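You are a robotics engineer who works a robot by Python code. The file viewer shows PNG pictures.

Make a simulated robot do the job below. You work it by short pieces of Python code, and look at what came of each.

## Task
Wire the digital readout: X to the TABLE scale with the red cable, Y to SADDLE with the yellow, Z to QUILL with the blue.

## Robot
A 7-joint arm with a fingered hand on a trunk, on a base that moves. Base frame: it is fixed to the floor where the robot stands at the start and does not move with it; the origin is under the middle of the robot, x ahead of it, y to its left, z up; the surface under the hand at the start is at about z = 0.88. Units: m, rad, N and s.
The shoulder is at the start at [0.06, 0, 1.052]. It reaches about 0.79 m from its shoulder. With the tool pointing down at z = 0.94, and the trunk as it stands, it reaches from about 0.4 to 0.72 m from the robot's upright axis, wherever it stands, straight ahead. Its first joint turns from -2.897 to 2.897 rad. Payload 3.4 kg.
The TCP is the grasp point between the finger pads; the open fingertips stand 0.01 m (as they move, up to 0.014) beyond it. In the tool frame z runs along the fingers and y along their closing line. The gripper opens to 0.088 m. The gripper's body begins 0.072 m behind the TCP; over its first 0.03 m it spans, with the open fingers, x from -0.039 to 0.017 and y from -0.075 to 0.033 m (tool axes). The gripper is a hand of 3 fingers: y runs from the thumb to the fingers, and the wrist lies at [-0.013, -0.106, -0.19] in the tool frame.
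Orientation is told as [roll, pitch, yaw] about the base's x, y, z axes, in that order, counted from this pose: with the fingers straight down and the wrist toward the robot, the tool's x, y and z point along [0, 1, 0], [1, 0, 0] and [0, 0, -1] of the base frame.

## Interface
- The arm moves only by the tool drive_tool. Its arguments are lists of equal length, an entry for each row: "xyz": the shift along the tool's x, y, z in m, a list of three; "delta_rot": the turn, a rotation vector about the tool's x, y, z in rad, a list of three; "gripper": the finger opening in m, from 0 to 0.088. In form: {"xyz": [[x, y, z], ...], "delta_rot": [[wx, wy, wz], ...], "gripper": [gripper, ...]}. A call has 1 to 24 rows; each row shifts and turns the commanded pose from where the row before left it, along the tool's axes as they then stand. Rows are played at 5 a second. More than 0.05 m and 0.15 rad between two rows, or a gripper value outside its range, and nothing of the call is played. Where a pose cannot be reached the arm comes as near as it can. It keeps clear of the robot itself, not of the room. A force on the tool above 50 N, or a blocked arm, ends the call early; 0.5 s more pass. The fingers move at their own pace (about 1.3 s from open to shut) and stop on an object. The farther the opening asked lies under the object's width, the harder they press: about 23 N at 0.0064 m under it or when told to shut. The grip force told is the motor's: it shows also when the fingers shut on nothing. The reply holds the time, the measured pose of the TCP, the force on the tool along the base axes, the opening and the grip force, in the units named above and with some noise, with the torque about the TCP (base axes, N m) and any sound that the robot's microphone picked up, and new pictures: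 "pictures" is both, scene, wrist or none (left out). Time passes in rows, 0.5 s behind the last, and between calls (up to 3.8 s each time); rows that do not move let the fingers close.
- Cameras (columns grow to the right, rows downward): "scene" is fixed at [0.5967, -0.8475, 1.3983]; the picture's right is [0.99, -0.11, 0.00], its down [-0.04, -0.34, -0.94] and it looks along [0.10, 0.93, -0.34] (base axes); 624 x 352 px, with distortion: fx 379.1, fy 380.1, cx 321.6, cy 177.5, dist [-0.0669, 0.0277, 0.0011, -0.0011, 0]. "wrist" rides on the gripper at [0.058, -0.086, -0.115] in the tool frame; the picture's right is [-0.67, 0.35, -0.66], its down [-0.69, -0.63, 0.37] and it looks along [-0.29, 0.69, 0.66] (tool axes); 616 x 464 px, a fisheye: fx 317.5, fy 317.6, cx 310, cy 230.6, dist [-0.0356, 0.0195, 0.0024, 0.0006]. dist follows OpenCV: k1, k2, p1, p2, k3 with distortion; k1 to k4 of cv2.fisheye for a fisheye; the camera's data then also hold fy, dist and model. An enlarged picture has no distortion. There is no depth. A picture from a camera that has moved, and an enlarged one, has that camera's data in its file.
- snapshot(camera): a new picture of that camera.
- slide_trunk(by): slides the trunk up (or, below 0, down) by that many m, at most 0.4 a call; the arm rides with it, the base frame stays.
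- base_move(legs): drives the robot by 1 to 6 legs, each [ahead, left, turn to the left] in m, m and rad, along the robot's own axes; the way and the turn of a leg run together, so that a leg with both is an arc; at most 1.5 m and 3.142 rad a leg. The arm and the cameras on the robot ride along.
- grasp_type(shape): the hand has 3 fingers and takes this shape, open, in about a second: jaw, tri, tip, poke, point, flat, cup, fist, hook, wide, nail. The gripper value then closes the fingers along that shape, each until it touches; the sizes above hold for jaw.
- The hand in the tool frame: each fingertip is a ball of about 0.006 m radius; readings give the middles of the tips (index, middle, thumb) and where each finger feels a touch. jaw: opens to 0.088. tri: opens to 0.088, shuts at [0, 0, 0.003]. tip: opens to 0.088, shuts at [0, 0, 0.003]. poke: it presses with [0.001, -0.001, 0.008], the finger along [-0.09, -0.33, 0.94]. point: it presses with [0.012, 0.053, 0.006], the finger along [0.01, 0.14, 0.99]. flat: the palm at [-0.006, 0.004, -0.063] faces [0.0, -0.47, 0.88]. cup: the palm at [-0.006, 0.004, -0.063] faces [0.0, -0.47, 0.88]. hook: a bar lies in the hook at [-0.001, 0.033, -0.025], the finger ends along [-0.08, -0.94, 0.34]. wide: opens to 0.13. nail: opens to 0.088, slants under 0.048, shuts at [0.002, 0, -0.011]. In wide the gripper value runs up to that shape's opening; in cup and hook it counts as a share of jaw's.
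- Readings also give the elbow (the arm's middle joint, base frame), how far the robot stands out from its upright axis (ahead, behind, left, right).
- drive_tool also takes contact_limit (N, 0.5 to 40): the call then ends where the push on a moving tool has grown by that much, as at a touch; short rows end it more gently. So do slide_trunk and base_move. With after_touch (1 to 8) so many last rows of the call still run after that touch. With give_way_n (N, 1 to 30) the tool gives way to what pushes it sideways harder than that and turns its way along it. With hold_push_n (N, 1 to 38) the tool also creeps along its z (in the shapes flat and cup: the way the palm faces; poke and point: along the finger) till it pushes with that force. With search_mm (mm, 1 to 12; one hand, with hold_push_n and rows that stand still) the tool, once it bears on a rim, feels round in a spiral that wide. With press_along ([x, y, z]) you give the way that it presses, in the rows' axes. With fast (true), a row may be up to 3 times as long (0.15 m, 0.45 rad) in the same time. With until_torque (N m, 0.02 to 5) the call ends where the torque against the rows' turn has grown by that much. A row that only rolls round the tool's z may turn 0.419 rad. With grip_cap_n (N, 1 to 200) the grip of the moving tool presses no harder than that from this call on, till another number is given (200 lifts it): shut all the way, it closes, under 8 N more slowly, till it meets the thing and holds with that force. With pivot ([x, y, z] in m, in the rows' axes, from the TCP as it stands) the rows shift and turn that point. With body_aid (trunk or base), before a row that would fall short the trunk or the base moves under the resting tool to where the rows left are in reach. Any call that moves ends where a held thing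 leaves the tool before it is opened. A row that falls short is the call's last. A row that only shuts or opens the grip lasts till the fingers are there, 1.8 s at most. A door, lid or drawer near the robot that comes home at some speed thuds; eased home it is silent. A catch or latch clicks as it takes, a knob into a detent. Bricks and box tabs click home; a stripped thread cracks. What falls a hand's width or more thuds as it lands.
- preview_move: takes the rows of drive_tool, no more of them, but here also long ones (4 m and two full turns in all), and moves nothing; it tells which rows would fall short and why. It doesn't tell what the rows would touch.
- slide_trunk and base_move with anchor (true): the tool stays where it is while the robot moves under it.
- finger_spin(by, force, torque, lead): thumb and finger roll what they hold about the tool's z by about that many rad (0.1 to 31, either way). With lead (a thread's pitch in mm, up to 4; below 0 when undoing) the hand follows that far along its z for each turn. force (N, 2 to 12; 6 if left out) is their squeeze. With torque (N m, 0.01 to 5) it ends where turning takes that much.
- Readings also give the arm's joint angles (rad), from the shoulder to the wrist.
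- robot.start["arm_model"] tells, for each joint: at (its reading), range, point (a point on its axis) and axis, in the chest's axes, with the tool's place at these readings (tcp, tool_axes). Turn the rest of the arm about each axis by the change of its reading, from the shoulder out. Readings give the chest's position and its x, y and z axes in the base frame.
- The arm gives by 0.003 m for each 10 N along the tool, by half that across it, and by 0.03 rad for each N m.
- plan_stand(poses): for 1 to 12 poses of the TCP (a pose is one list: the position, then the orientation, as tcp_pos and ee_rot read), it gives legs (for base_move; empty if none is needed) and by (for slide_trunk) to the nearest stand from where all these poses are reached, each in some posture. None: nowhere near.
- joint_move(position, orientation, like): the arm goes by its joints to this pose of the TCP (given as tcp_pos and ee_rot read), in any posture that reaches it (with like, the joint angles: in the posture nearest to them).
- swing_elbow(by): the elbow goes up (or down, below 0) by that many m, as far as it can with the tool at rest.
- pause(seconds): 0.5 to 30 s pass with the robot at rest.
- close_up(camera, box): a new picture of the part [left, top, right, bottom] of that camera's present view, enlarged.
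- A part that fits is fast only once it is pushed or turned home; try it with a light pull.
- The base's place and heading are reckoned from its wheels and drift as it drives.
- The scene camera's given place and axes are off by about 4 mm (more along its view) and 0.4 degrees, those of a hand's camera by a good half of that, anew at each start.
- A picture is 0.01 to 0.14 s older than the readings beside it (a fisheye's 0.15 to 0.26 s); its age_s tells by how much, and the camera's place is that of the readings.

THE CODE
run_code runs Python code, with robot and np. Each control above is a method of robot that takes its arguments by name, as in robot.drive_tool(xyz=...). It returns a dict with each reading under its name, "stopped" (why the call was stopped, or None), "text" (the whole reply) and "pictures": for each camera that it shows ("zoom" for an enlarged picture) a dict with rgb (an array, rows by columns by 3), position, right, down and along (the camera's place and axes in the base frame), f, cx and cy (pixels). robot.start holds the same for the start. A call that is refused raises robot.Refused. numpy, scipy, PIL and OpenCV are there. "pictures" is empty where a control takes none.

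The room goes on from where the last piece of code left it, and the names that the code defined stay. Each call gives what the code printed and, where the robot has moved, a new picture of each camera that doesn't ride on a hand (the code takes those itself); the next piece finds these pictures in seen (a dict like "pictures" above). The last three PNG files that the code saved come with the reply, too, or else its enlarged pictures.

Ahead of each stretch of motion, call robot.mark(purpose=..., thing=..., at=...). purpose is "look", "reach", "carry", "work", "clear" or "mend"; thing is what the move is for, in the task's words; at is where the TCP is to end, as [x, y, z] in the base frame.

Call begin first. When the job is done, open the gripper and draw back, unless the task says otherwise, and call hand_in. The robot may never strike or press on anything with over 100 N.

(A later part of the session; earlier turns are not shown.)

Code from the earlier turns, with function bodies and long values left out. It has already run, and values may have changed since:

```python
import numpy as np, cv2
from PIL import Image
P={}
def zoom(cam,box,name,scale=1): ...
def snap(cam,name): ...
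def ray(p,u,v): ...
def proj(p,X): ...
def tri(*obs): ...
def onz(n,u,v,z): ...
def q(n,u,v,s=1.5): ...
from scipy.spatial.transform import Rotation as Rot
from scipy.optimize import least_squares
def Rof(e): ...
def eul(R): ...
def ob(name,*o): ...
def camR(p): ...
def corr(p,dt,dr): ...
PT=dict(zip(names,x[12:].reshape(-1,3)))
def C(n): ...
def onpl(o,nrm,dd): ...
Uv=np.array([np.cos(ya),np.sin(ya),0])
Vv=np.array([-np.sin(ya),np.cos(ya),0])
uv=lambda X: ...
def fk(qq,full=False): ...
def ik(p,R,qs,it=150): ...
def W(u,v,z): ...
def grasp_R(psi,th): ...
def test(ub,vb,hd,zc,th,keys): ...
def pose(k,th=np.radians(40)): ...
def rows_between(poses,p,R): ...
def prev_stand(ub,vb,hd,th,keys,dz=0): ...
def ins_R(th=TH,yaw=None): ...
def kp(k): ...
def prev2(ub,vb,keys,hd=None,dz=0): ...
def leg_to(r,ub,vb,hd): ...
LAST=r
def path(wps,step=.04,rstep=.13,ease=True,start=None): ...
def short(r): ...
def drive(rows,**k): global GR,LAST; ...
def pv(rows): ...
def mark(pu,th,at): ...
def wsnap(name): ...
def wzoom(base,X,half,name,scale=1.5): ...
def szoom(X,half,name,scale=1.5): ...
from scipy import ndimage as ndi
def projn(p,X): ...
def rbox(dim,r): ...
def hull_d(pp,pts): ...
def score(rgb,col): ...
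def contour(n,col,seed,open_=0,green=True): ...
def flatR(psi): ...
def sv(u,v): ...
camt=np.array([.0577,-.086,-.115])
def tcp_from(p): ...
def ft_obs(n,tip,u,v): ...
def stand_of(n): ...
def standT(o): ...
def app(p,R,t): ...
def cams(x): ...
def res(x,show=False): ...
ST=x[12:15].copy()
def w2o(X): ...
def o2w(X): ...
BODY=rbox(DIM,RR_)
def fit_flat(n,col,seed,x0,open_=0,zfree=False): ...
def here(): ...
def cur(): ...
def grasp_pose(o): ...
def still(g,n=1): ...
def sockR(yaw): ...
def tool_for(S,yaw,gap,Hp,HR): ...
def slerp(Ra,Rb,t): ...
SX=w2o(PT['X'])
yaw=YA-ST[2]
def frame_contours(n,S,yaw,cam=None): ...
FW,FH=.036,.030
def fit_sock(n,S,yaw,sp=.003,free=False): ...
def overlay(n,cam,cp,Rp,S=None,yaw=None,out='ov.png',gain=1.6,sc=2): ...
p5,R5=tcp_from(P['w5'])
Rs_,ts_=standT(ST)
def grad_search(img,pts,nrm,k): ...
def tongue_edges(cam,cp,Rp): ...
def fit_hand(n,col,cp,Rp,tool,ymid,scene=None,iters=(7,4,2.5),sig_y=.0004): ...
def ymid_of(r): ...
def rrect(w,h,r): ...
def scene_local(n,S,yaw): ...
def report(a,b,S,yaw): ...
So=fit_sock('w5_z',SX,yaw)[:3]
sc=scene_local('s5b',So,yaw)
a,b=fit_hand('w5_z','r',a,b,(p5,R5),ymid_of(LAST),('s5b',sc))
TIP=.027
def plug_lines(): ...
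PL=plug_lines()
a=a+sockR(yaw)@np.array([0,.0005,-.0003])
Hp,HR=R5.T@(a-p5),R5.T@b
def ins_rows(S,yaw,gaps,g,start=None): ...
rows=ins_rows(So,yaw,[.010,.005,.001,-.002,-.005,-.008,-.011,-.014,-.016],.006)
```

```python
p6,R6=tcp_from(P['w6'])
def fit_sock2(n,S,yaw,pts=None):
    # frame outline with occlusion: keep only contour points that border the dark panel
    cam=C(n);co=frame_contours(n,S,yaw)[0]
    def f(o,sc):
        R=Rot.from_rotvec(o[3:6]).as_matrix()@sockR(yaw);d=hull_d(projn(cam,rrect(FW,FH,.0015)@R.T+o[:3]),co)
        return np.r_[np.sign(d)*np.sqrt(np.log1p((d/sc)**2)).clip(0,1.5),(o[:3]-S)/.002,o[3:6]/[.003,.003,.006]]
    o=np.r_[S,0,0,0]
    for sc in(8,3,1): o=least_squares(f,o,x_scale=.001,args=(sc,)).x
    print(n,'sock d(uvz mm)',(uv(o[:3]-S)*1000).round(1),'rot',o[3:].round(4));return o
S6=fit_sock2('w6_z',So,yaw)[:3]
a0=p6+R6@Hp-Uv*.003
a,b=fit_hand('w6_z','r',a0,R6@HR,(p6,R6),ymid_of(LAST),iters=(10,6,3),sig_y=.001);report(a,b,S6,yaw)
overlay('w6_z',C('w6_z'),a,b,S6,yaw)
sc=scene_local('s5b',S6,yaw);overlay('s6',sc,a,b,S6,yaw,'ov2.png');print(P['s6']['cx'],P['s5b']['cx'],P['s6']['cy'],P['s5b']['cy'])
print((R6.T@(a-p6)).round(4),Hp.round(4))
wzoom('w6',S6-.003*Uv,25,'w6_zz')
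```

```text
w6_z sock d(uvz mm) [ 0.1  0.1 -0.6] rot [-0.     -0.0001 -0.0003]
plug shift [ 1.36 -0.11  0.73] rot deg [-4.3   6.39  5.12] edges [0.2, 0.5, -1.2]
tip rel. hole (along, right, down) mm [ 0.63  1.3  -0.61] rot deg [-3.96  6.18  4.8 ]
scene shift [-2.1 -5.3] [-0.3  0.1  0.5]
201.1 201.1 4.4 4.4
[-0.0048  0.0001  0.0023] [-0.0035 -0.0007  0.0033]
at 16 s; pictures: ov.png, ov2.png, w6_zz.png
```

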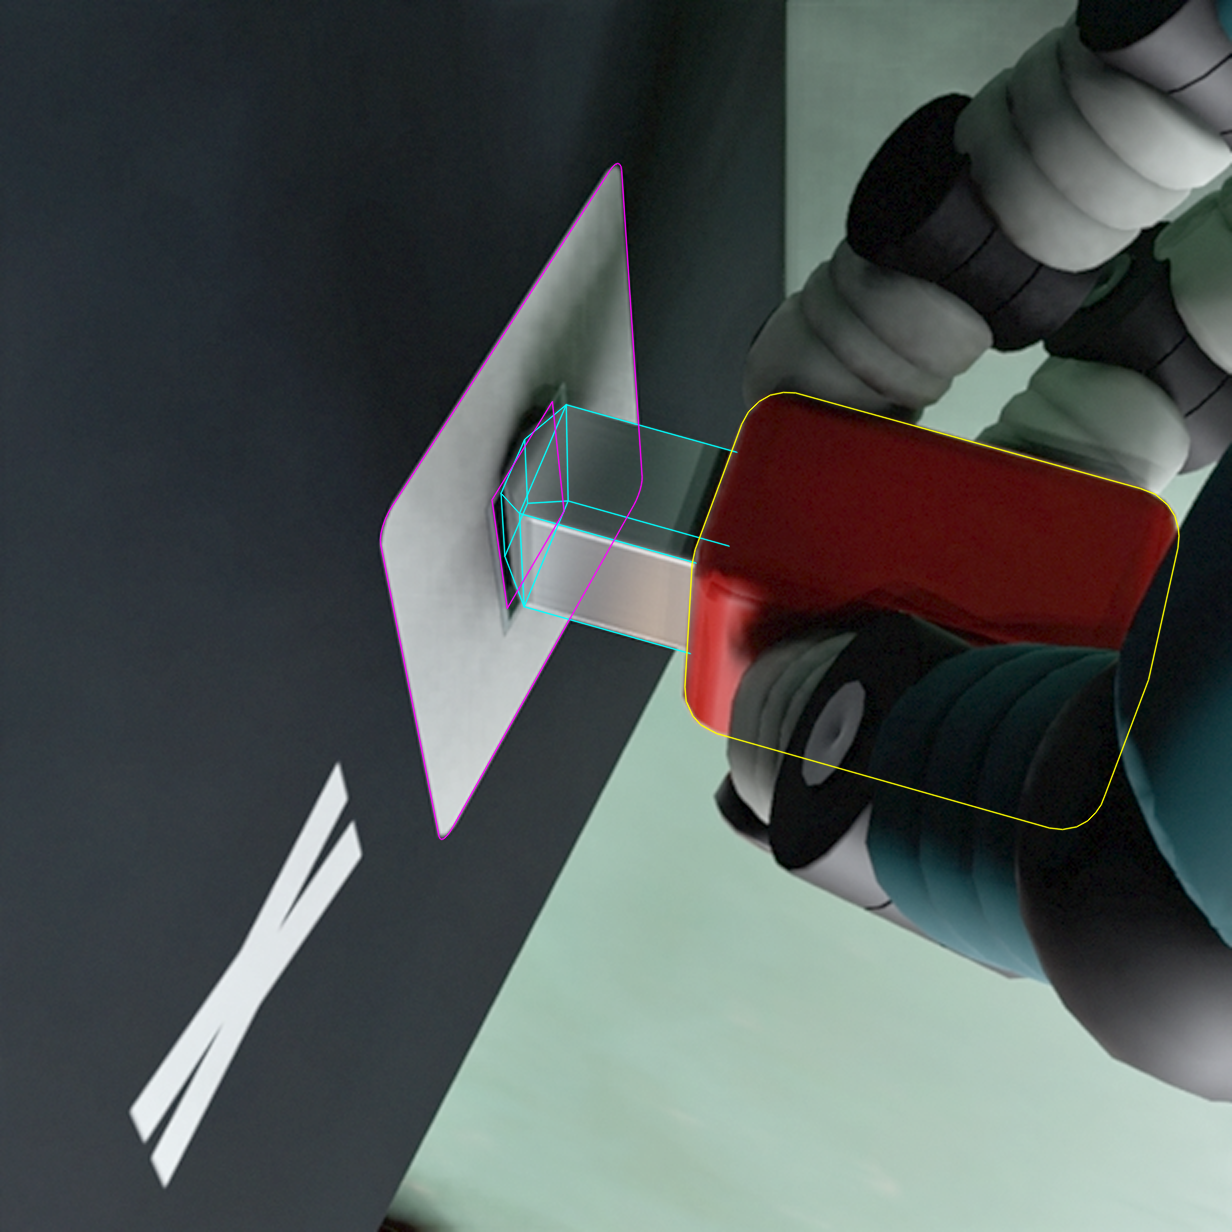

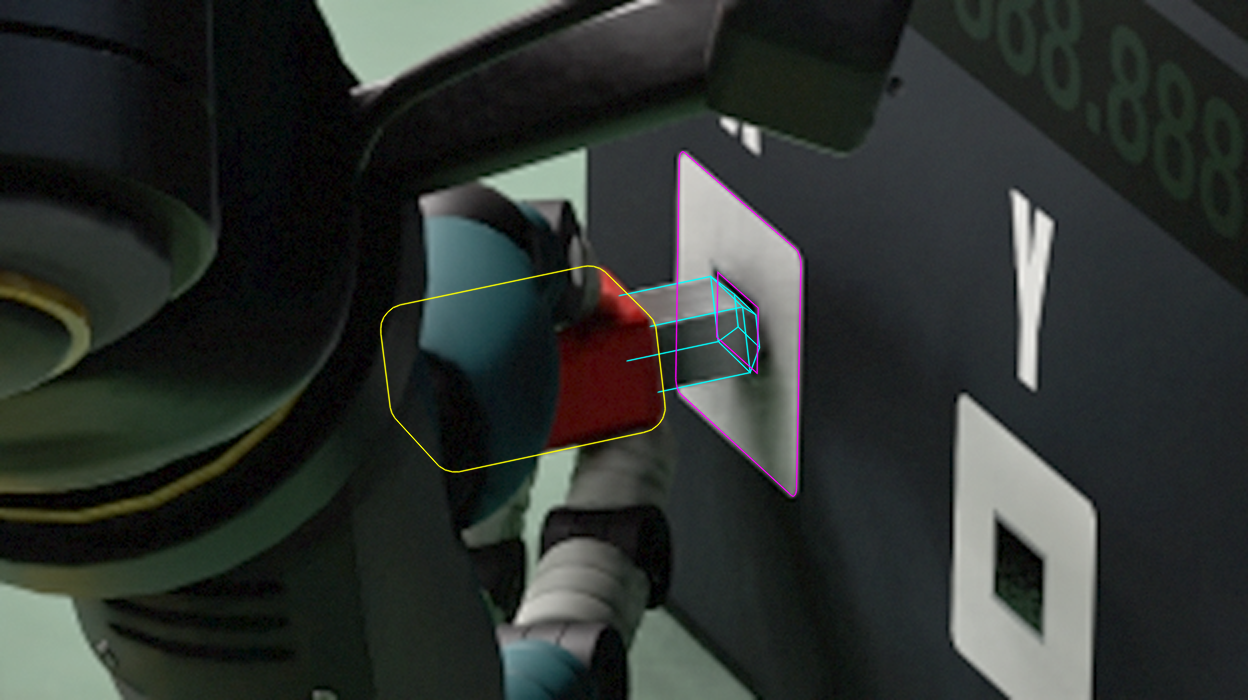

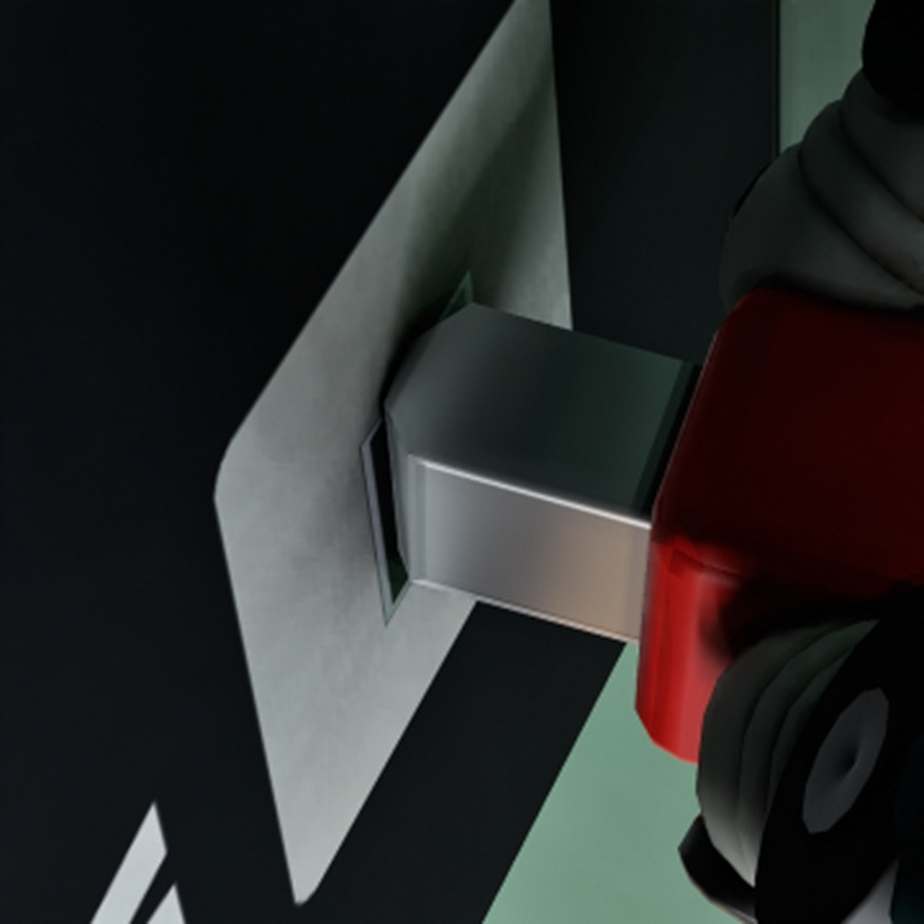

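```python
def shift_rows(ds,g):
    p_,R_=cur();return dict(xyz=[[float(v) for v in R_.T@d] for d in ds],delta_rot=[[0,0,0]]*len(ds),gripper=[g]*len(ds))
Rs=sockR(yaw)
mark('mend','red cable plug into socket X',p6-Rs[:,0]*.004)
r=drive(shift_rows([-Rs[:,0]*.002]*2,0.0))
cnt=[7]
def measure(col,S,yaw,sref=None,da=np.zeros(3),iters=(8,5,3),show=True):
    global Hp,HR
    n='w%d'%cnt[0];cnt[0]+=1;snap('wrist',n);p_,R_=tcp_from(P[n]);a=p_+R_@Hp+da;b=R_@HR
    u,v=proj(C(n),(a+S)/2);h=72;rr=robot.close_up(camera='wrist',box=[int(u-h),int(v-h),int(u+h),int(v+h)]);P[n+'_z']=rr['pictures']['zoom']
    S2=fit_sock2(n+'_z',S,yaw)[:3]
    for _ in range(2): a,b=fit_hand(n+'_z',col,a,b,(p_,R_),ymid_of(LAST),iters=iters,sig_y=.0005)
    report(a,b,S2,yaw);Hp,HR=R_.T@(a-p_),R_.T@b;print('Hp',Hp.round(4),'tcp uv',uv(p_))
    overlay(n+'_z',C(n+'_z'),a,b,S2,yaw)
    if sref is not None:
        sc=scene_local(sref[0],S2,yaw);P['stmp']=robot.close_up(camera='scene',box=sref[1])['pictures']['zoom'];overlay('stmp',sc,a,b,S2,yaw,'ov2.png')
    return S2,a,b
def sbox(X,half):
    u,v=proj(C('s0'),X);return [int(t) for t in [max(0,u-half*1.7),max(0,v-half),min(624,u+half*1.7),min(352,v+half)]]
SREF=('s5b',sbox(SX-.012*Uv,10))
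Hp,HR=R6.T@(a-p6),slerp(HR,R6.T@b,.6)
S7,a,b=measure('r',S6,yaw,SREF,da=Uv*.001)
```

```text
t 16.6 stopped None | tcp [0.7302, 0.3278, 0.9235] uv [0.791  0.1222 0.9235] rot [-1.346, 1.537, 2.928] | F(uvz) [-1.9  0.3  0.3] M [0.0, -0.01, 0.06] | w 0.0098 gf 22.8
   fingertips: [[0.0118, 0.0071, 0.0024], [-0.0091, 0.0114, 0.0025], [-0.0014, -0.0113, 0.0026]]
   touch: [[0.0126, 0.0036, 0.0027], [-0.0102, 0.0085, 0.0033], [-0.0001, -0.0087, 0.0015]]
   joint angles: [0.597, 0.984, 0.888, 1.58, 0.284, 0.29, 1.84]
   joints allow a turn about the tool's z of: [2.094, -6.283]
w7_z sock d(uvz mm) [-0.8  0.1  0.7] rot [ 0.0007  0.002  -0.0001]
plug shift [ 0.59  0.97 -0.66] rot deg [-4.79  3.5   3.68] edges [0.2, 0.3, -0.6]
plug shift [0.02 0.04 0.01] rot deg [-0.32  0.19  0.3 ] edges [0.4, 0.2, -0.5]
tip rel. hole (along, right, down) mm [ 0.14  5.36 -2.71] rot deg [-7.37  7.25  7.03]
Hp [-0.003  -0.0007  0.0025] tcp uv [0.7899 0.1219 0.9229]
scene shift [ 1.1 -2.5] [-0.4  0.   0.5]
at 17 s; pictures: scene, w7.png, ov.png, ov2.png
```

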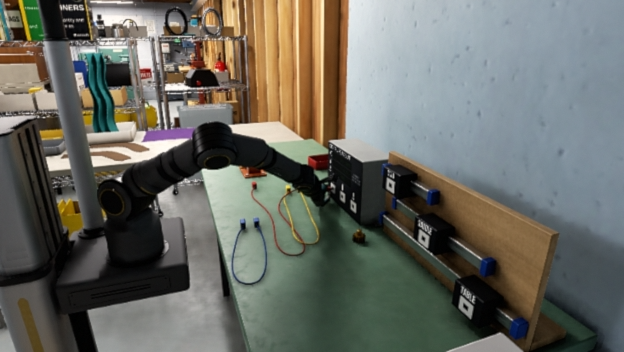

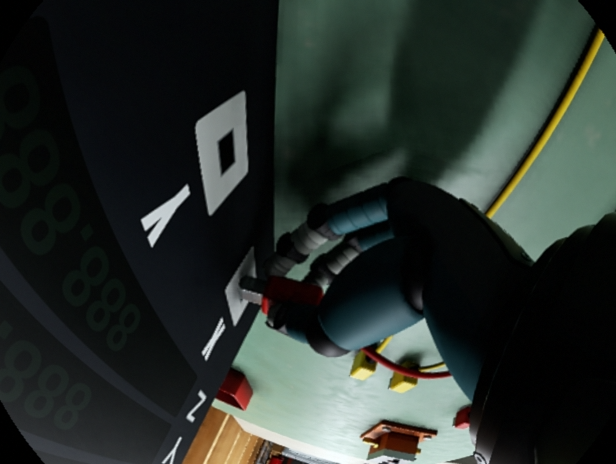

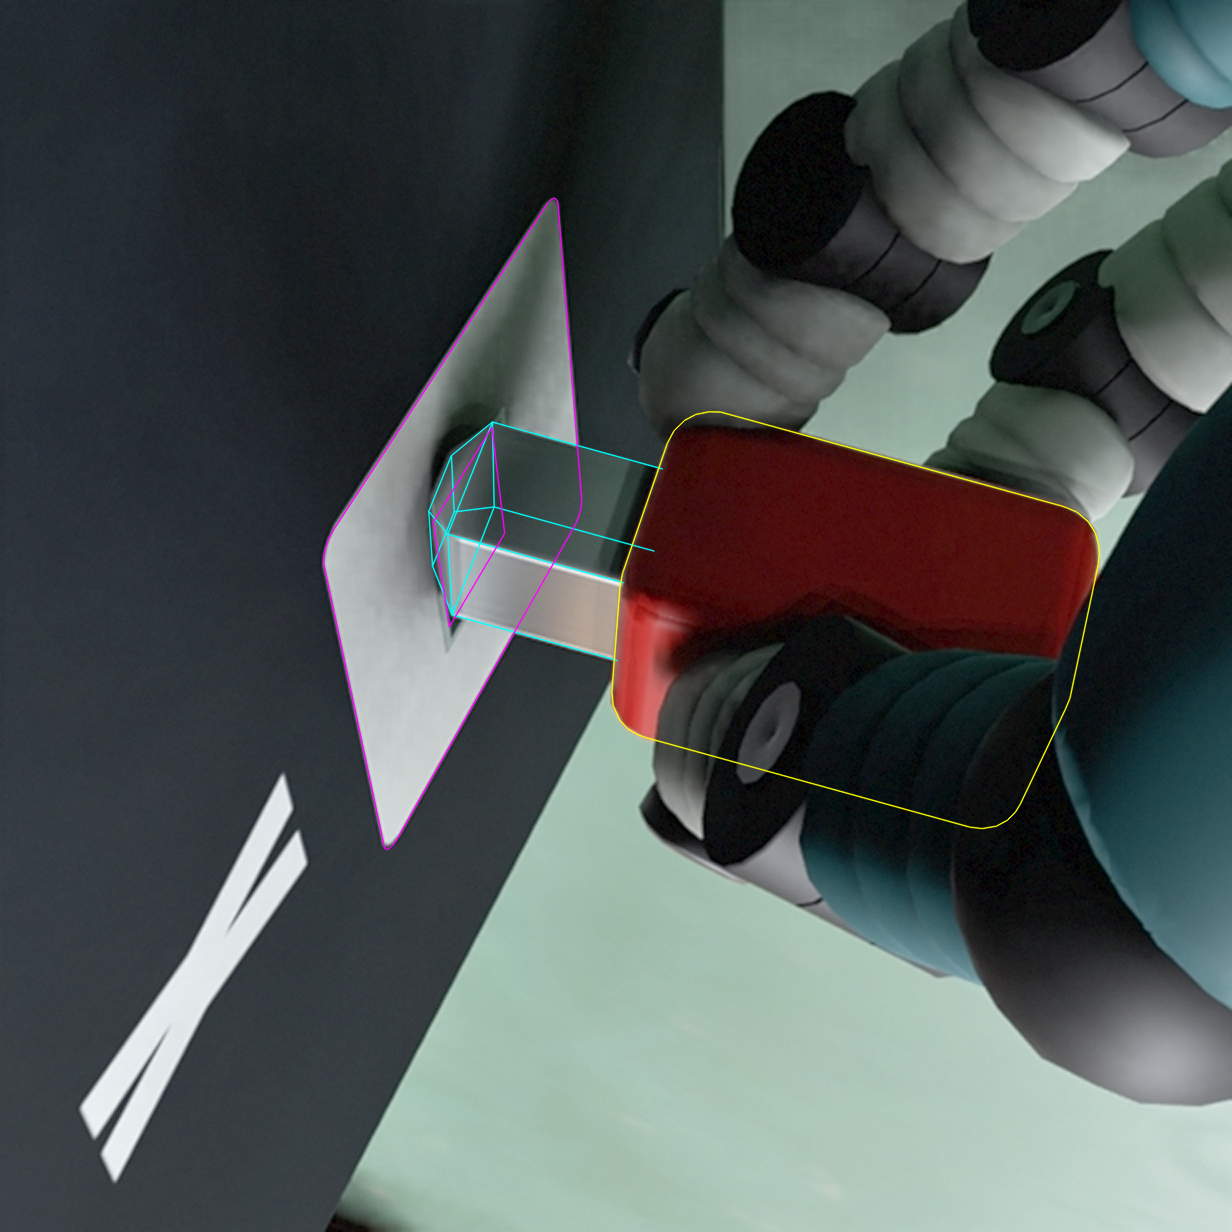

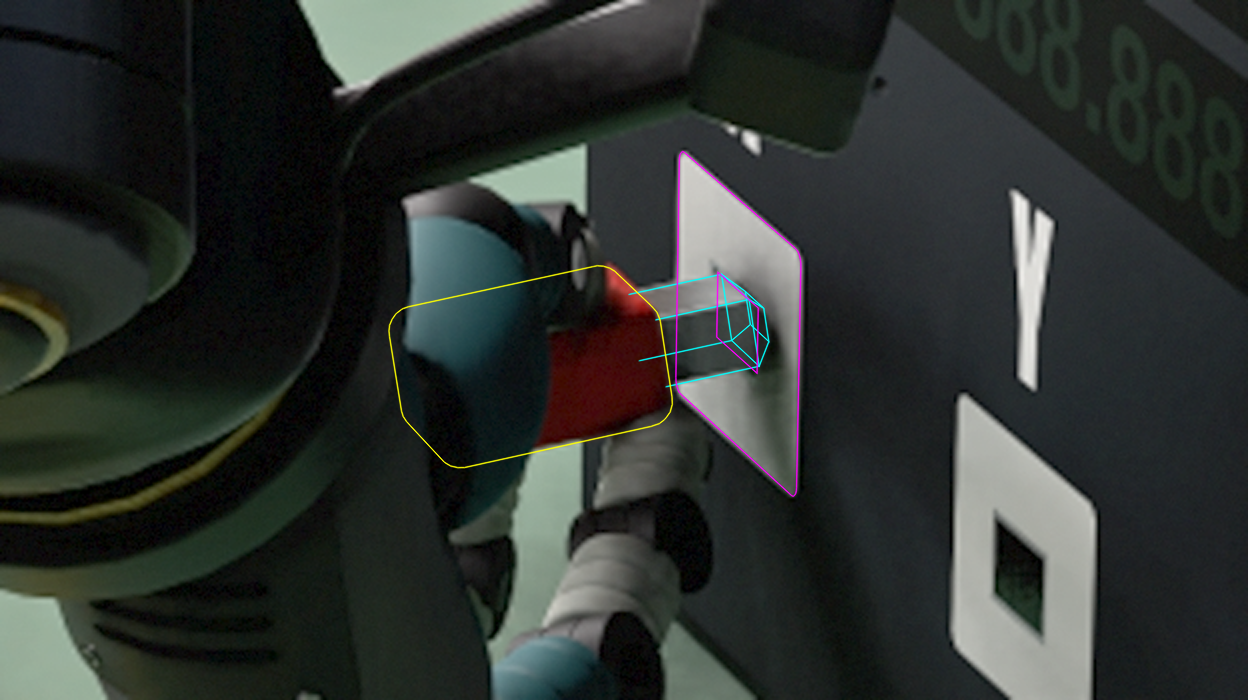

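```python
p_,R_=cur();tp,tR=tool_for(S7,yaw,.003,Hp,HR)
ps=[(p_-Rs[:,0]*.002,R_),((p_+tp)/2-Rs[:,0]*.002,slerp(R_,tR,.5)),(tp,tR)]
xyz,dr=rows_between(ps,p_,R_);print(np.round(xyz,4),np.round(dr,3))
r=drive(dict(xyz=xyz,delta_rot=dr,gripper=[.005]*3),grip_cap_n=16)
S8,a,b=measure('r',S7,yaw,SREF)
```

```text
[[-0.0015  0.0001 -0.0013]
 [-0.0021 -0.0001 -0.0001]
 [-0.0005 -0.0001  0.0012]] [[ 0.     0.     0.   ]
 [ 0.007 -0.062  0.089]
 [ 0.007 -0.062  0.089]]
t 18.6 stopped None | tcp [0.7261, 0.3299, 0.9233] uv [0.7876 0.1253 0.9233] rot [-1.674, 1.364, 2.72] | F(uvz) [-0.8 -0.5  0. ] M [0.01, -0.02, 0.01] | w 0.0106 gf 16.1
   fingertips: [[0.0059, 0.0098, 0.0024], [-0.01, 0.0095, 0.0029], [0.0018, -0.0122, 0.0019]]
   touch: [[0.0064, 0.0061, 0.0032], [-0.0093, 0.0066, 0.0015], [0.0012, -0.0083, 0.0019]]
   joint angles: [0.593, 1.084, 0.895, 1.417, 0.298, 0.572, 1.838]
   joints allow a turn about the tool's z of: [1.222, -4.014]
w8_z sock d(uvz mm) [1.5 0.6 1.1] rot [-0.0001  0.0001  0.0029]
plug shift [ 1.04  0.09 -0.16] rot deg [  9.14 -10.75   3.99] edges [0.3, -0.3, 0.1]
plug shift [-0.03 -0.03 -0.05] rot deg [ 0.8  -0.34 -0.35] edges [-0.2, 0.0, 0.1]
tip rel. hole (along, right, down) mm [-3.71  0.78  5.08] rot deg [  9.88 -10.86   3.89]
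Hp [-0.0022 -0.0011  0.003 ] tcp uv [0.787  0.1257 0.9242]
scene shift [-4.1  3.6] [-0.4  0.   0.4]
at 19 s; pictures: scene, w8.png, ov.png, ov2.png
```

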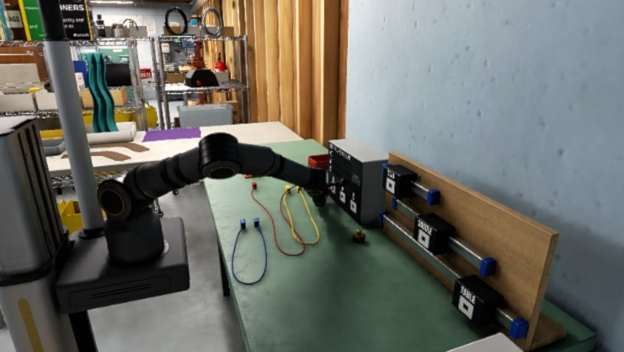

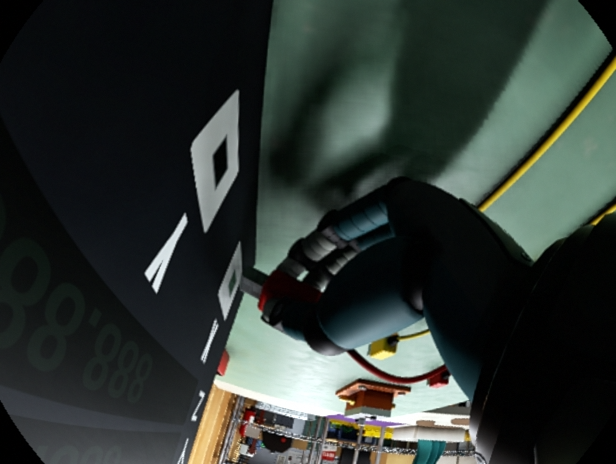

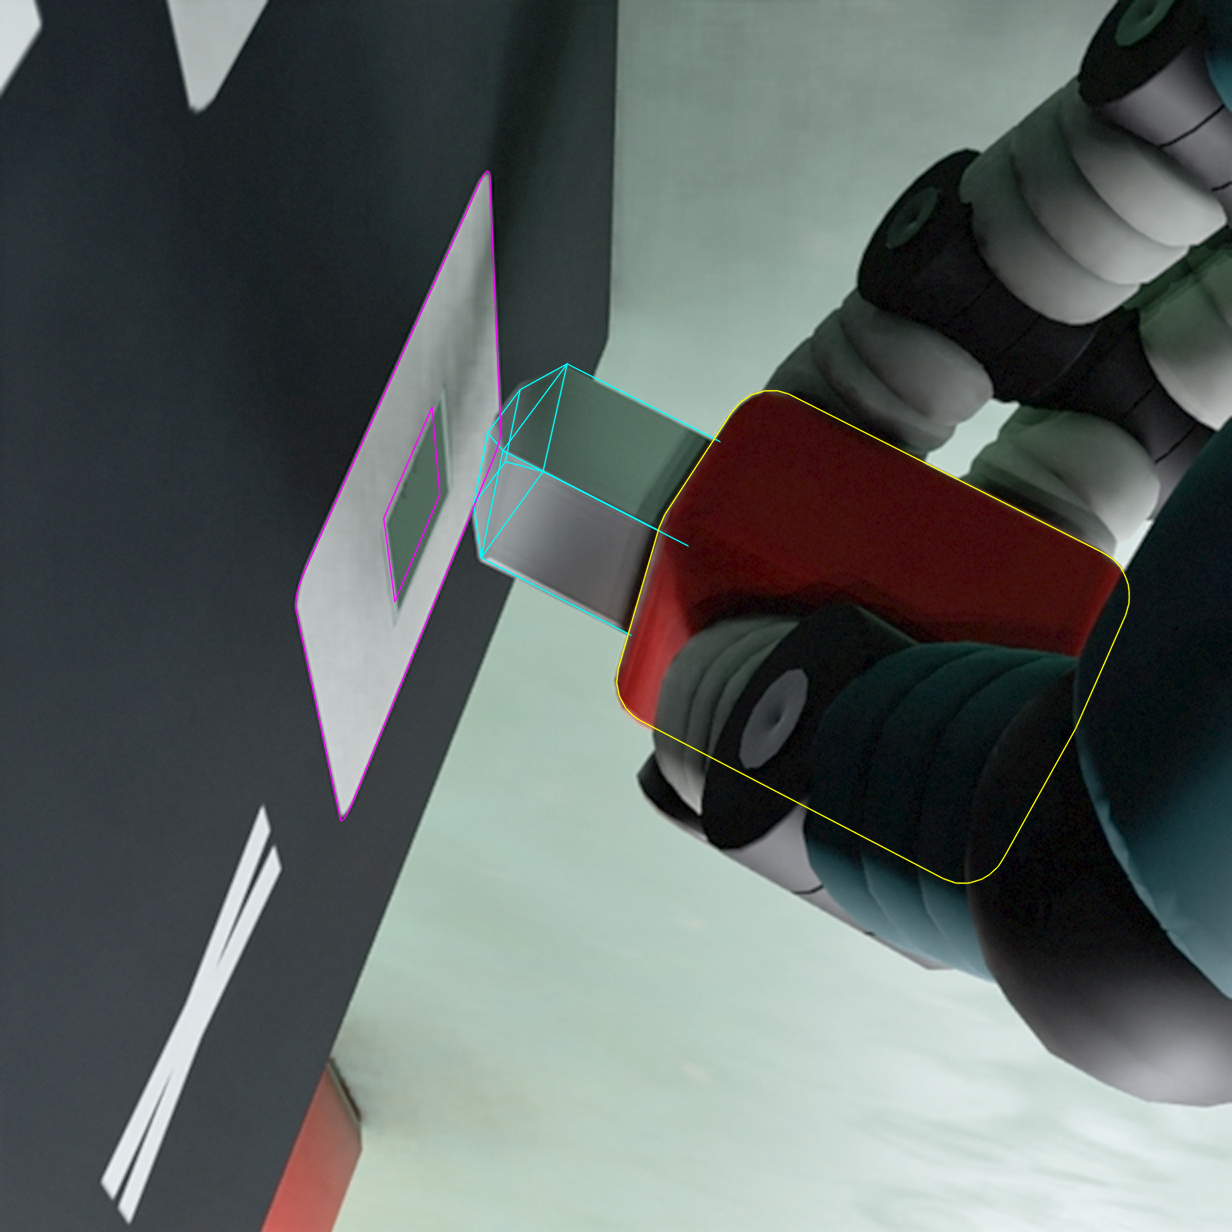

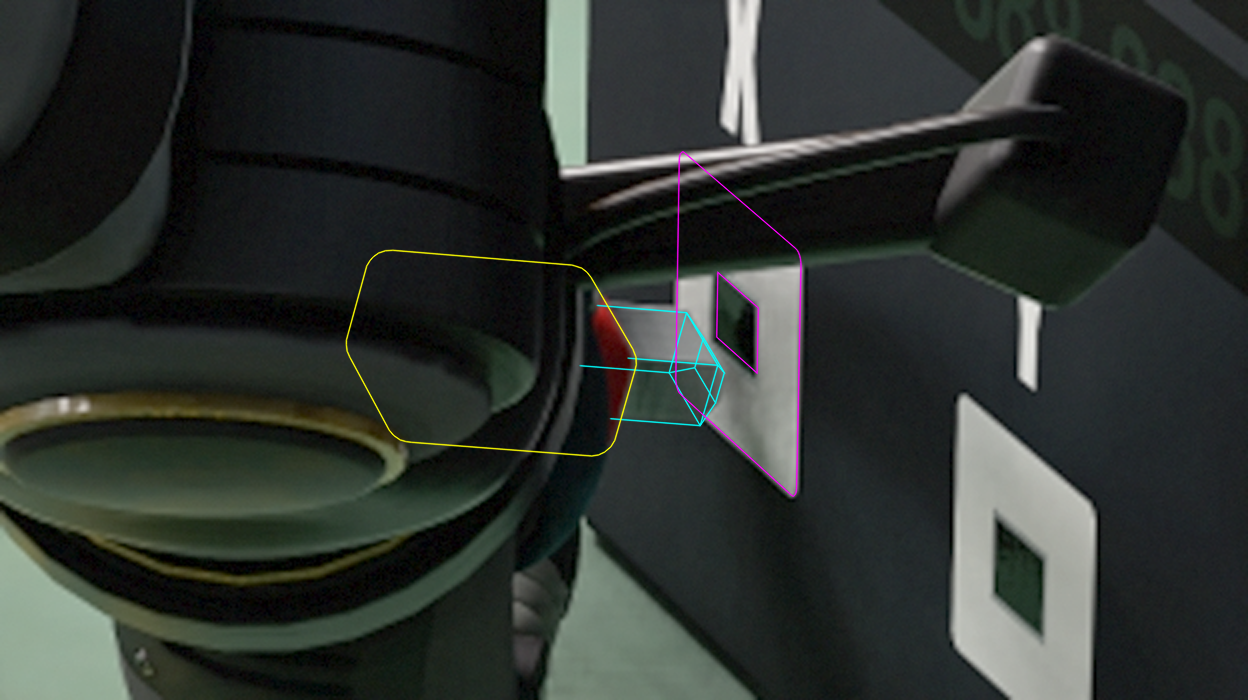

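```python
print(HR.round(3),np.degrees(np.arctan2(HR[2,0],HR[0,0])))
p_,R_=cur();camp=p_+R_@camt;print('cam uv',uv(camp),'face',uv(S8))
sc=scene_local('s5b',S8,yaw)
for px in [(1187,103),(1050,37),(1060,305),(935,240),(1150,240)]:
    o_,d_=ray(sc,(px[0]+.5)/2-.5,(px[1]+.5)/2-.5)
    for dv in(0,-.012,-.024):
        X=o_+d_*((camp@Vv+dv)-o_@Vv)/(d_@Vv);print(px,dv,(uv(X-camp)*1000).round(0),(R_.T@(X-p_)).round(3))
tp,tR=tool_for(S8,yaw,-.013,Hp,HR);print('seated: tcp',uv(tp),'cam',uv(tp+tR@camt))
```

```text
[[ 0.872  0.487 -0.046]
 [ 0.025  0.048  0.999]
 [ 0.489 -0.872  0.03 ]] 29.273657432878917
cam uv [ 0.784  -0.0123  0.9943] face [0.8172 0.1283 0.9256]
scene shift [-4.1  3.6] [-0.4  0.   0.4]
(1187, 103) 0 [21. -0.  8.] [ 0.073 -0.097 -0.103]
(1187, 103) -0.012 [ 15. -12.  13.] [ 0.074 -0.103 -0.116]
(1187, 103) -0.024 [  9. -24.  18.] [ 0.074 -0.108 -0.13 ]
(1050, 37) 0 [ 5. -0. 17.] [ 0.058 -0.104 -0.112]
(1050, 37) -0.012 [ -0. -12.  22.] [ 0.059 -0.109 -0.125]
(1050, 37) -0.024 [ -6. -24.  27.] [ 0.06  -0.115 -0.138]
(1060, 305) 0 [  7.  -0. -12.] [ 0.066 -0.076 -0.111]
(1060, 305) -0.012 [  2. -12.  -7.] [ 0.067 -0.081 -0.124]
(1060, 305) -0.024 [ -4. -24.  -1.] [ 0.068 -0.087 -0.137]
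(935, 240) 0 [-7. -0. -3.] [ 0.053 -0.082 -0.119]
(935, 240) -0.012 [-12. -12.   2.] [ 0.054 -0.088 -0.132]
(935, 240) -0.024 [-18. -24.   7.] [ 0.055 -0.093 -0.145]
(1150, 240) 0 [17. -0. -6.] [ 0.073 -0.083 -0.106]
(1150, 240) -0.012 [ 11. -12.  -1.] [ 0.074 -0.088 -0.119]
(1150, 240) -0.024 [  5. -24.   4.] [ 0.074 -0.094 -0.132]
seated: tcp [0.8037 0.1247 0.9247] cam [7.9430e-01 6.0000e-04 1.0167e+00]
at 19 s; pictures: none, as the robot has not moved
```

```python
def align(S,yaw,gap,g=.005,n=None):
    p_,R_=cur();tp,tR=tool_for(S,yaw,gap,Hp,HR);ang=Rot.from_matrix(R_.T@tR).magnitude()
    n=n or int(max(1,np.ceil(ang/.09),np.ceil(np.linalg.norm(tp-p_)/.006)));tip=Hp+HR[:,0]*TIP;t0=p_+R_@tip;t1=tp+tR@tip;ps=[]
    for t in np.arange(1,n+1)/n: R=slerp(R_,tR,t);ps.append((t0+(t1-t0)*t-R@tip,R))
    xyz,dr=rows_between(ps,p_,R_);return dict(xyz=xyz,delta_rot=dr,gripper=[g]*n)
r=drive(align(S8,yaw,.002))
S9,a,b=measure('r',S8,yaw,SREF)
```

```text
t 19.5 stopped None | tcp [0.7267, 0.3308, 0.924] uv [0.7884 0.126  0.924 ] rot [1.017, 1.516, -0.808] | F(uvz) [ 0.5 -0.2  0.4] M [-0.05, 0.01, 0.03] | w 0.0107 gf 15.8
   fingertips: [[0.0053, 0.0096, 0.0024], [-0.01, 0.0095, 0.0029], [0.0012, -0.0119, 0.0021]]
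   touch: [[0.006, 0.007, 0.0032], [-0.0089, 0.007, 0.0026], [0.0011, -0.0084, 0.0012]]
   joint angles: [0.583, 1.028, 0.883, 1.47, 0.213, 0.461, 1.712]
   joints allow a turn about the tool's z of: [1.222, -3.491]
w9_z sock d(uvz mm) [-0.3 -0.3  0.2] rot [-0.0007  0.001   0.0077]
plug shift [-0.05 -0.02 -0.04] rot deg [0.51 0.17 0.17] edges [0.1, 0.2, -0.6]
plug shift [-0.01  0.04 -0.02] rot deg [-0.05  0.01  0.02] edges [0.1, 0.2, -0.6]
tip rel. hole (along, right, down) mm [-2.28  0.56  0.95] rot deg [0.56 0.28 0.31]
Hp [-0.0022 -0.0012  0.003 ] tcp uv [0.7881 0.1242 0.9238]
scene shift [-3.3  3.9] [-0.4  0.   0.4]
at 20 s; pictures: scene, w9.png, ov.png, ov2.png
```

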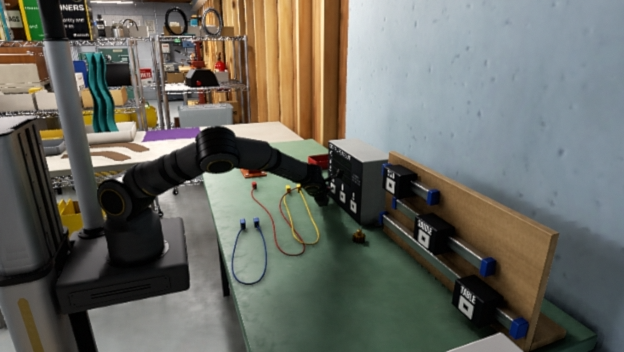

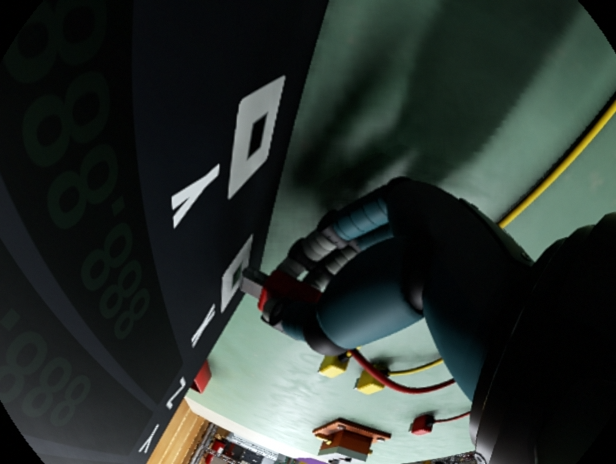

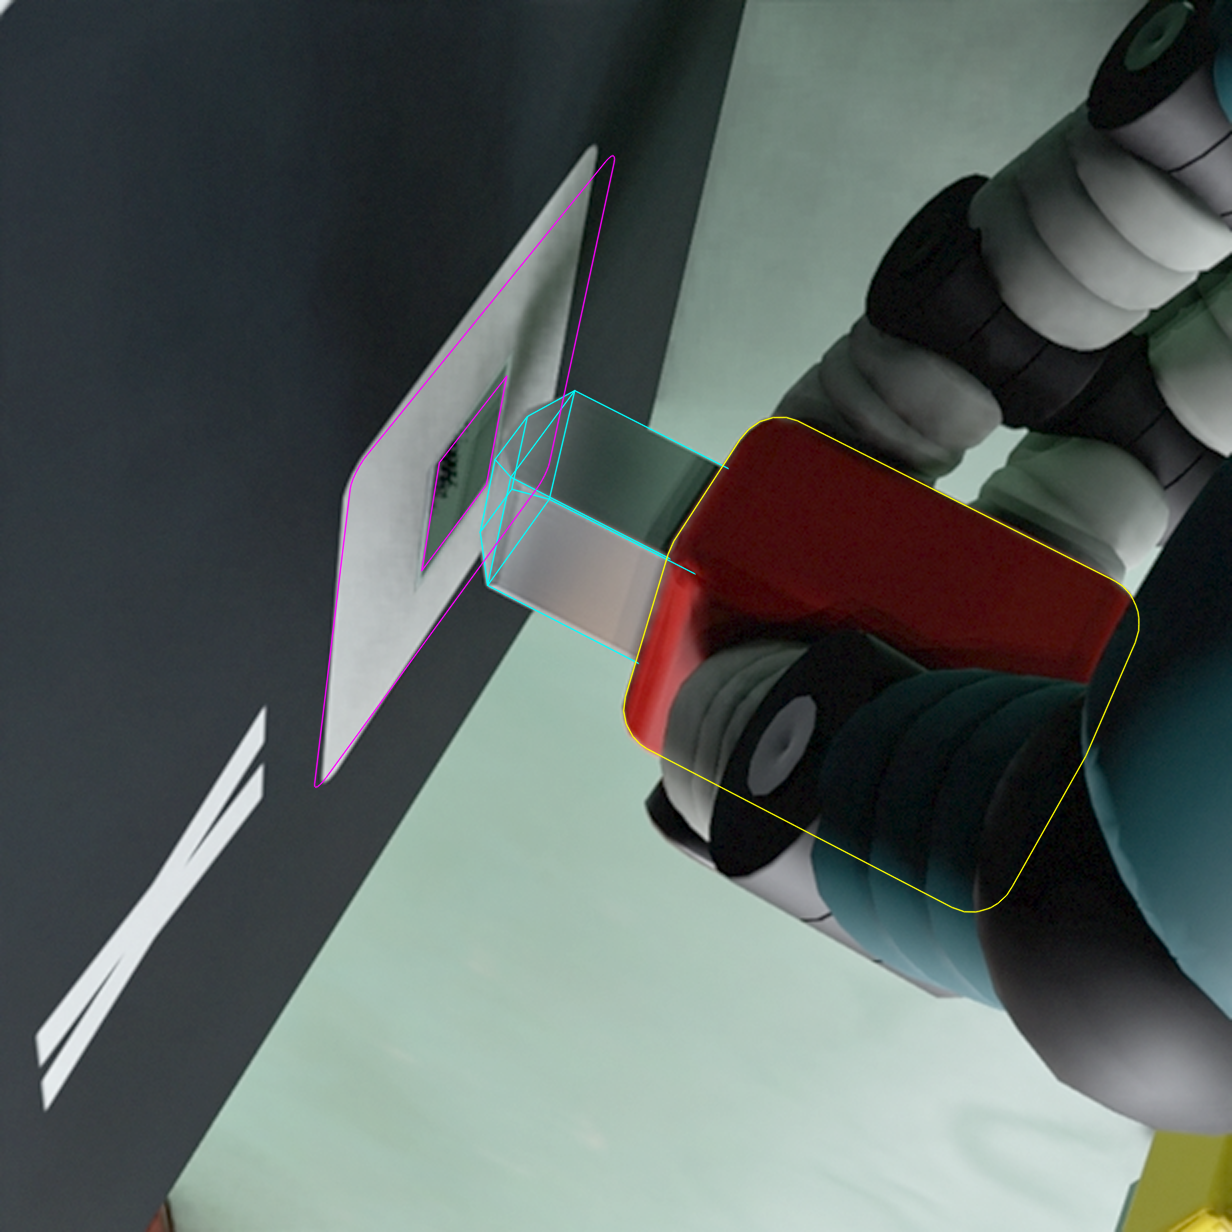

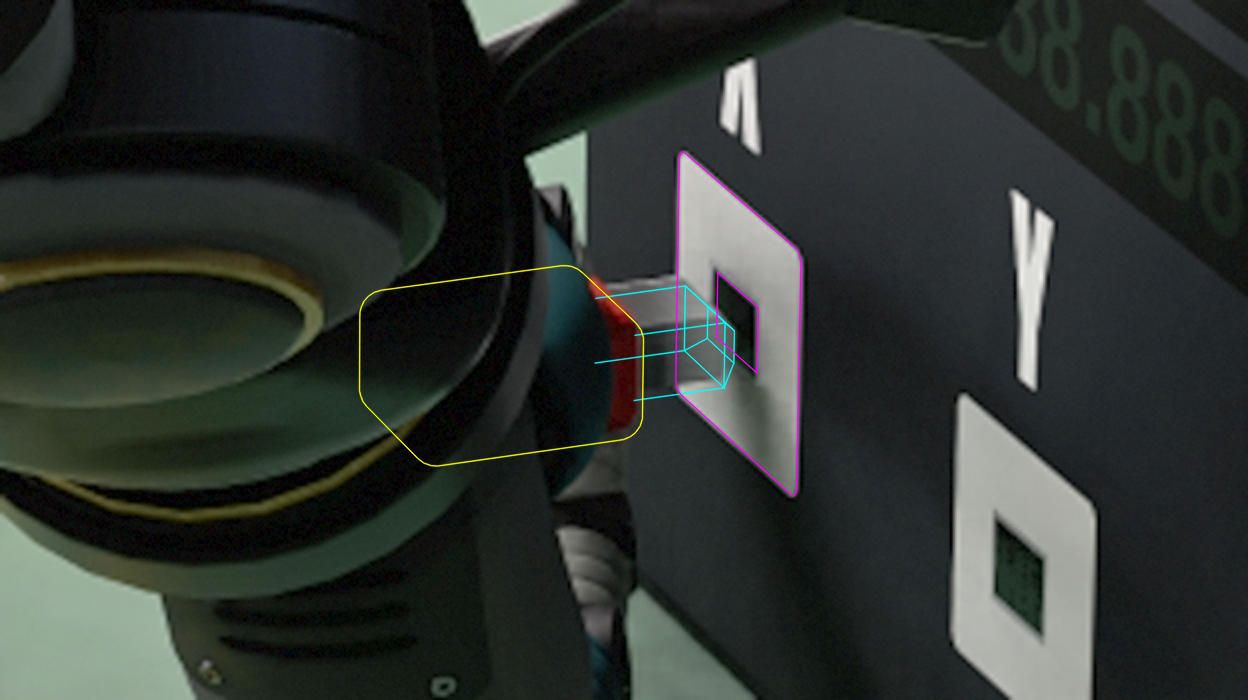

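```python
S9,a,b=measure('r',S8,yaw,SREF);print(P['w9']['age_s'],P['w10']['age_s'],P['w9']['position'],P['w10']['position'])
```

```text
w10_z sock d(uvz mm) [-0.3 -0.5  0.1] rot [-0.0007 -0.0007  0.0079]
plug shift [ 0.01 -0.05  0.04] rot deg [ 0.02 -0.   -0.06] edges [0.1, 0.2, -0.7]
plug shift [ 0.   -0.01  0.01] rot deg [ 0.02 -0.   -0.01] edges [0.1, 0.2, -0.7]
tip rel. hole (along, right, down) mm [-2.34  0.23  0.94] rot deg [0.6  0.28 0.25]
Hp [-0.0023 -0.0011  0.0031] tcp uv [0.7881 0.1242 0.9238]
scene shift [-4.   3.3] [-0.4 -0.   0.4]
0.238 0.238 [0.7504 0.2065 1.0155] [0.7504 0.2065 1.0155]
at 20 s; pictures: w10.png, ov.png, ov2.png
```

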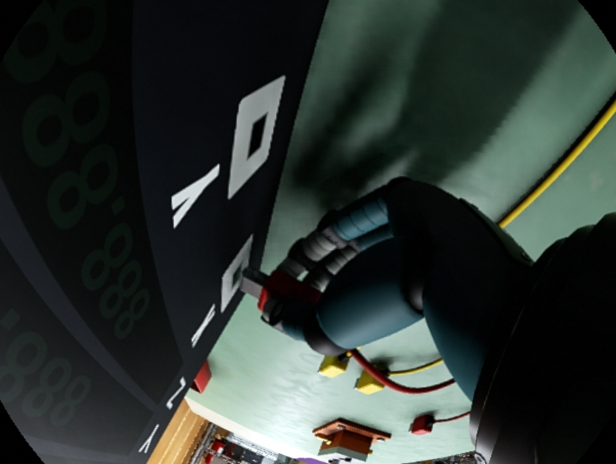

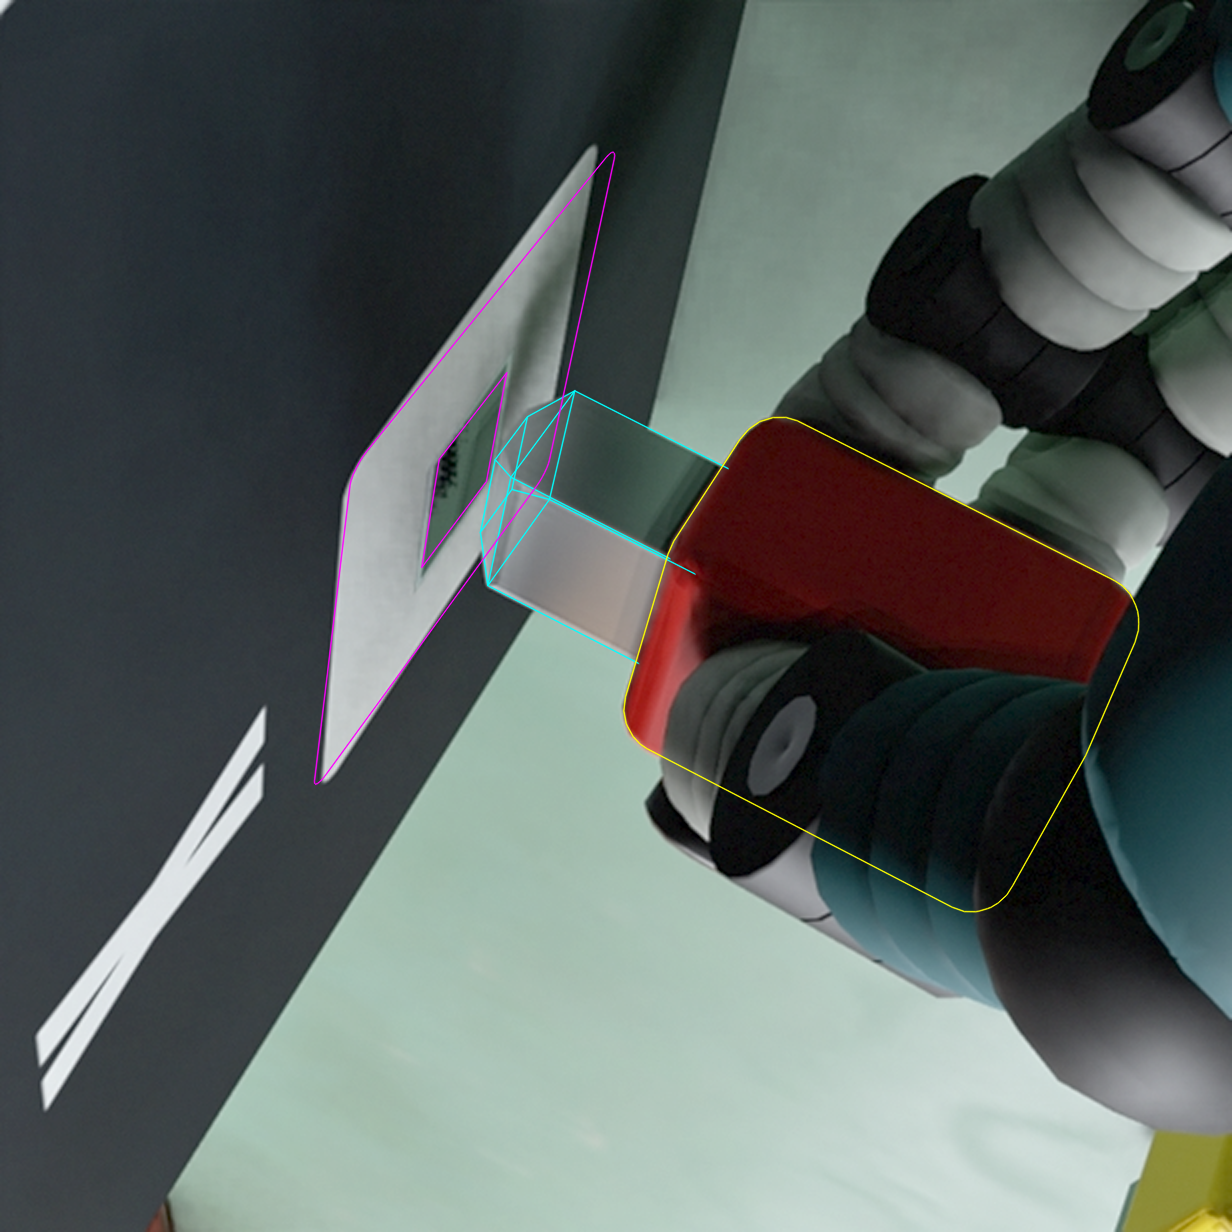

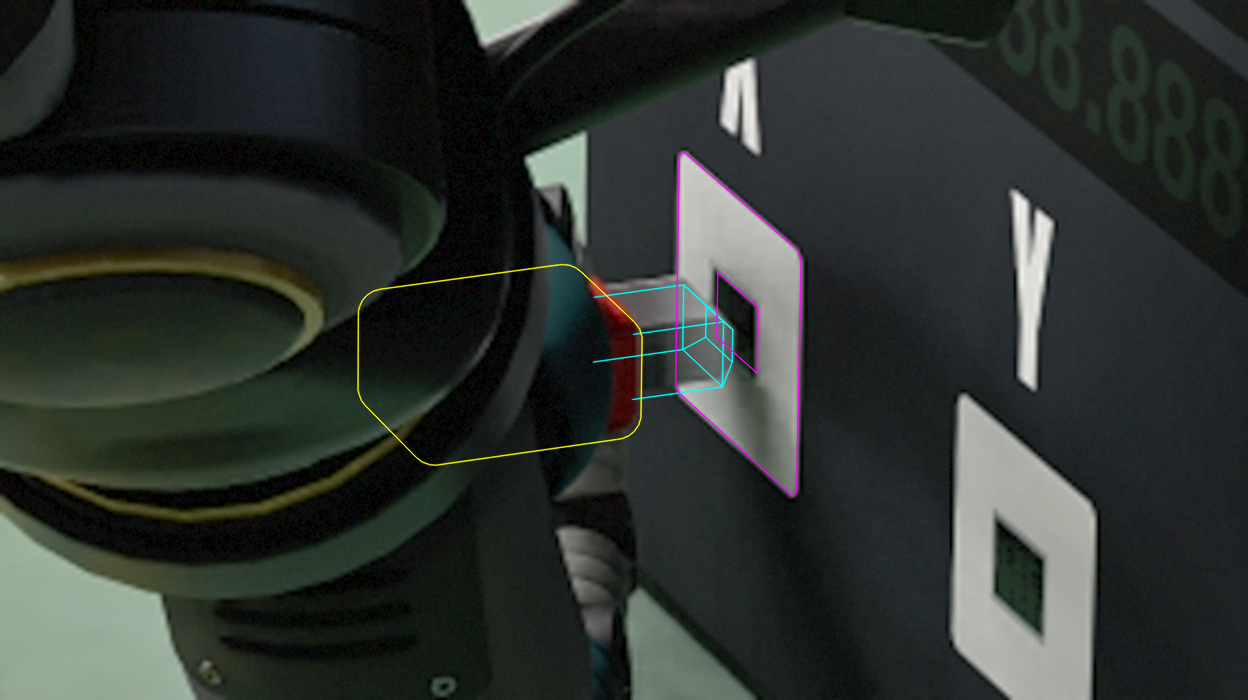

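```python
def settle(t=.5):
    global LAST
    LAST=robot.pause(seconds=t);short(LAST);return LAST
settle()
S9,a,b=measure('r',S8,yaw,SREF)
```

```text
t 20.0 stopped None | tcp [0.7268, 0.3307, 0.924] uv [0.7885 0.1259 0.924 ] rot [1.018, 1.518, -0.807] | F(uvz) [-1.  -0.9  0.1] M [0.01, 0.02, 0.03] | w 0.0111 gf 15.8
   mean force: [-0.12, 0.02, 0.06]
   fingertips: [[0.0031, 0.0105, 0.0033], [-0.01, 0.0095, 0.0029], [0.0012, -0.0119, 0.0021]]
   touch: [[0.0037, 0.0076, 0.0038], [-0.0089, 0.0062, 0.0021], [0.0003, -0.0077, 0.0021]]
   joint angles: [0.583, 1.028, 0.883, 1.471, 0.215, 0.459, 1.712]
w11_z sock d(uvz mm) [-0.  -0.  -1.3] rot [ 0.0003 -0.0006  0.001 ]
plug shift [-0.78 -0.59  0.12] rot deg [-0.01 -0.53 -0.5 ] edges [0.1, 0.2, -0.7]
plug shift [-0. -0. -0.] rot deg [ 0.01 -0.02 -0.03] edges [0.1, 0.2, -0.8]
tip rel. hole (along, right, down) mm [-3.37  0.08 -0.18] rot deg [ 0.62 -0.27 -0.23]
Hp [-0.0032 -0.001   0.0032] tcp uv [0.7881 0.124  0.9238]
scene shift [-3.9 -1.7] [-0.4  0.1  0.5]
at 20 s; pictures: scene, w11.png, ov.png, ov2.png
```

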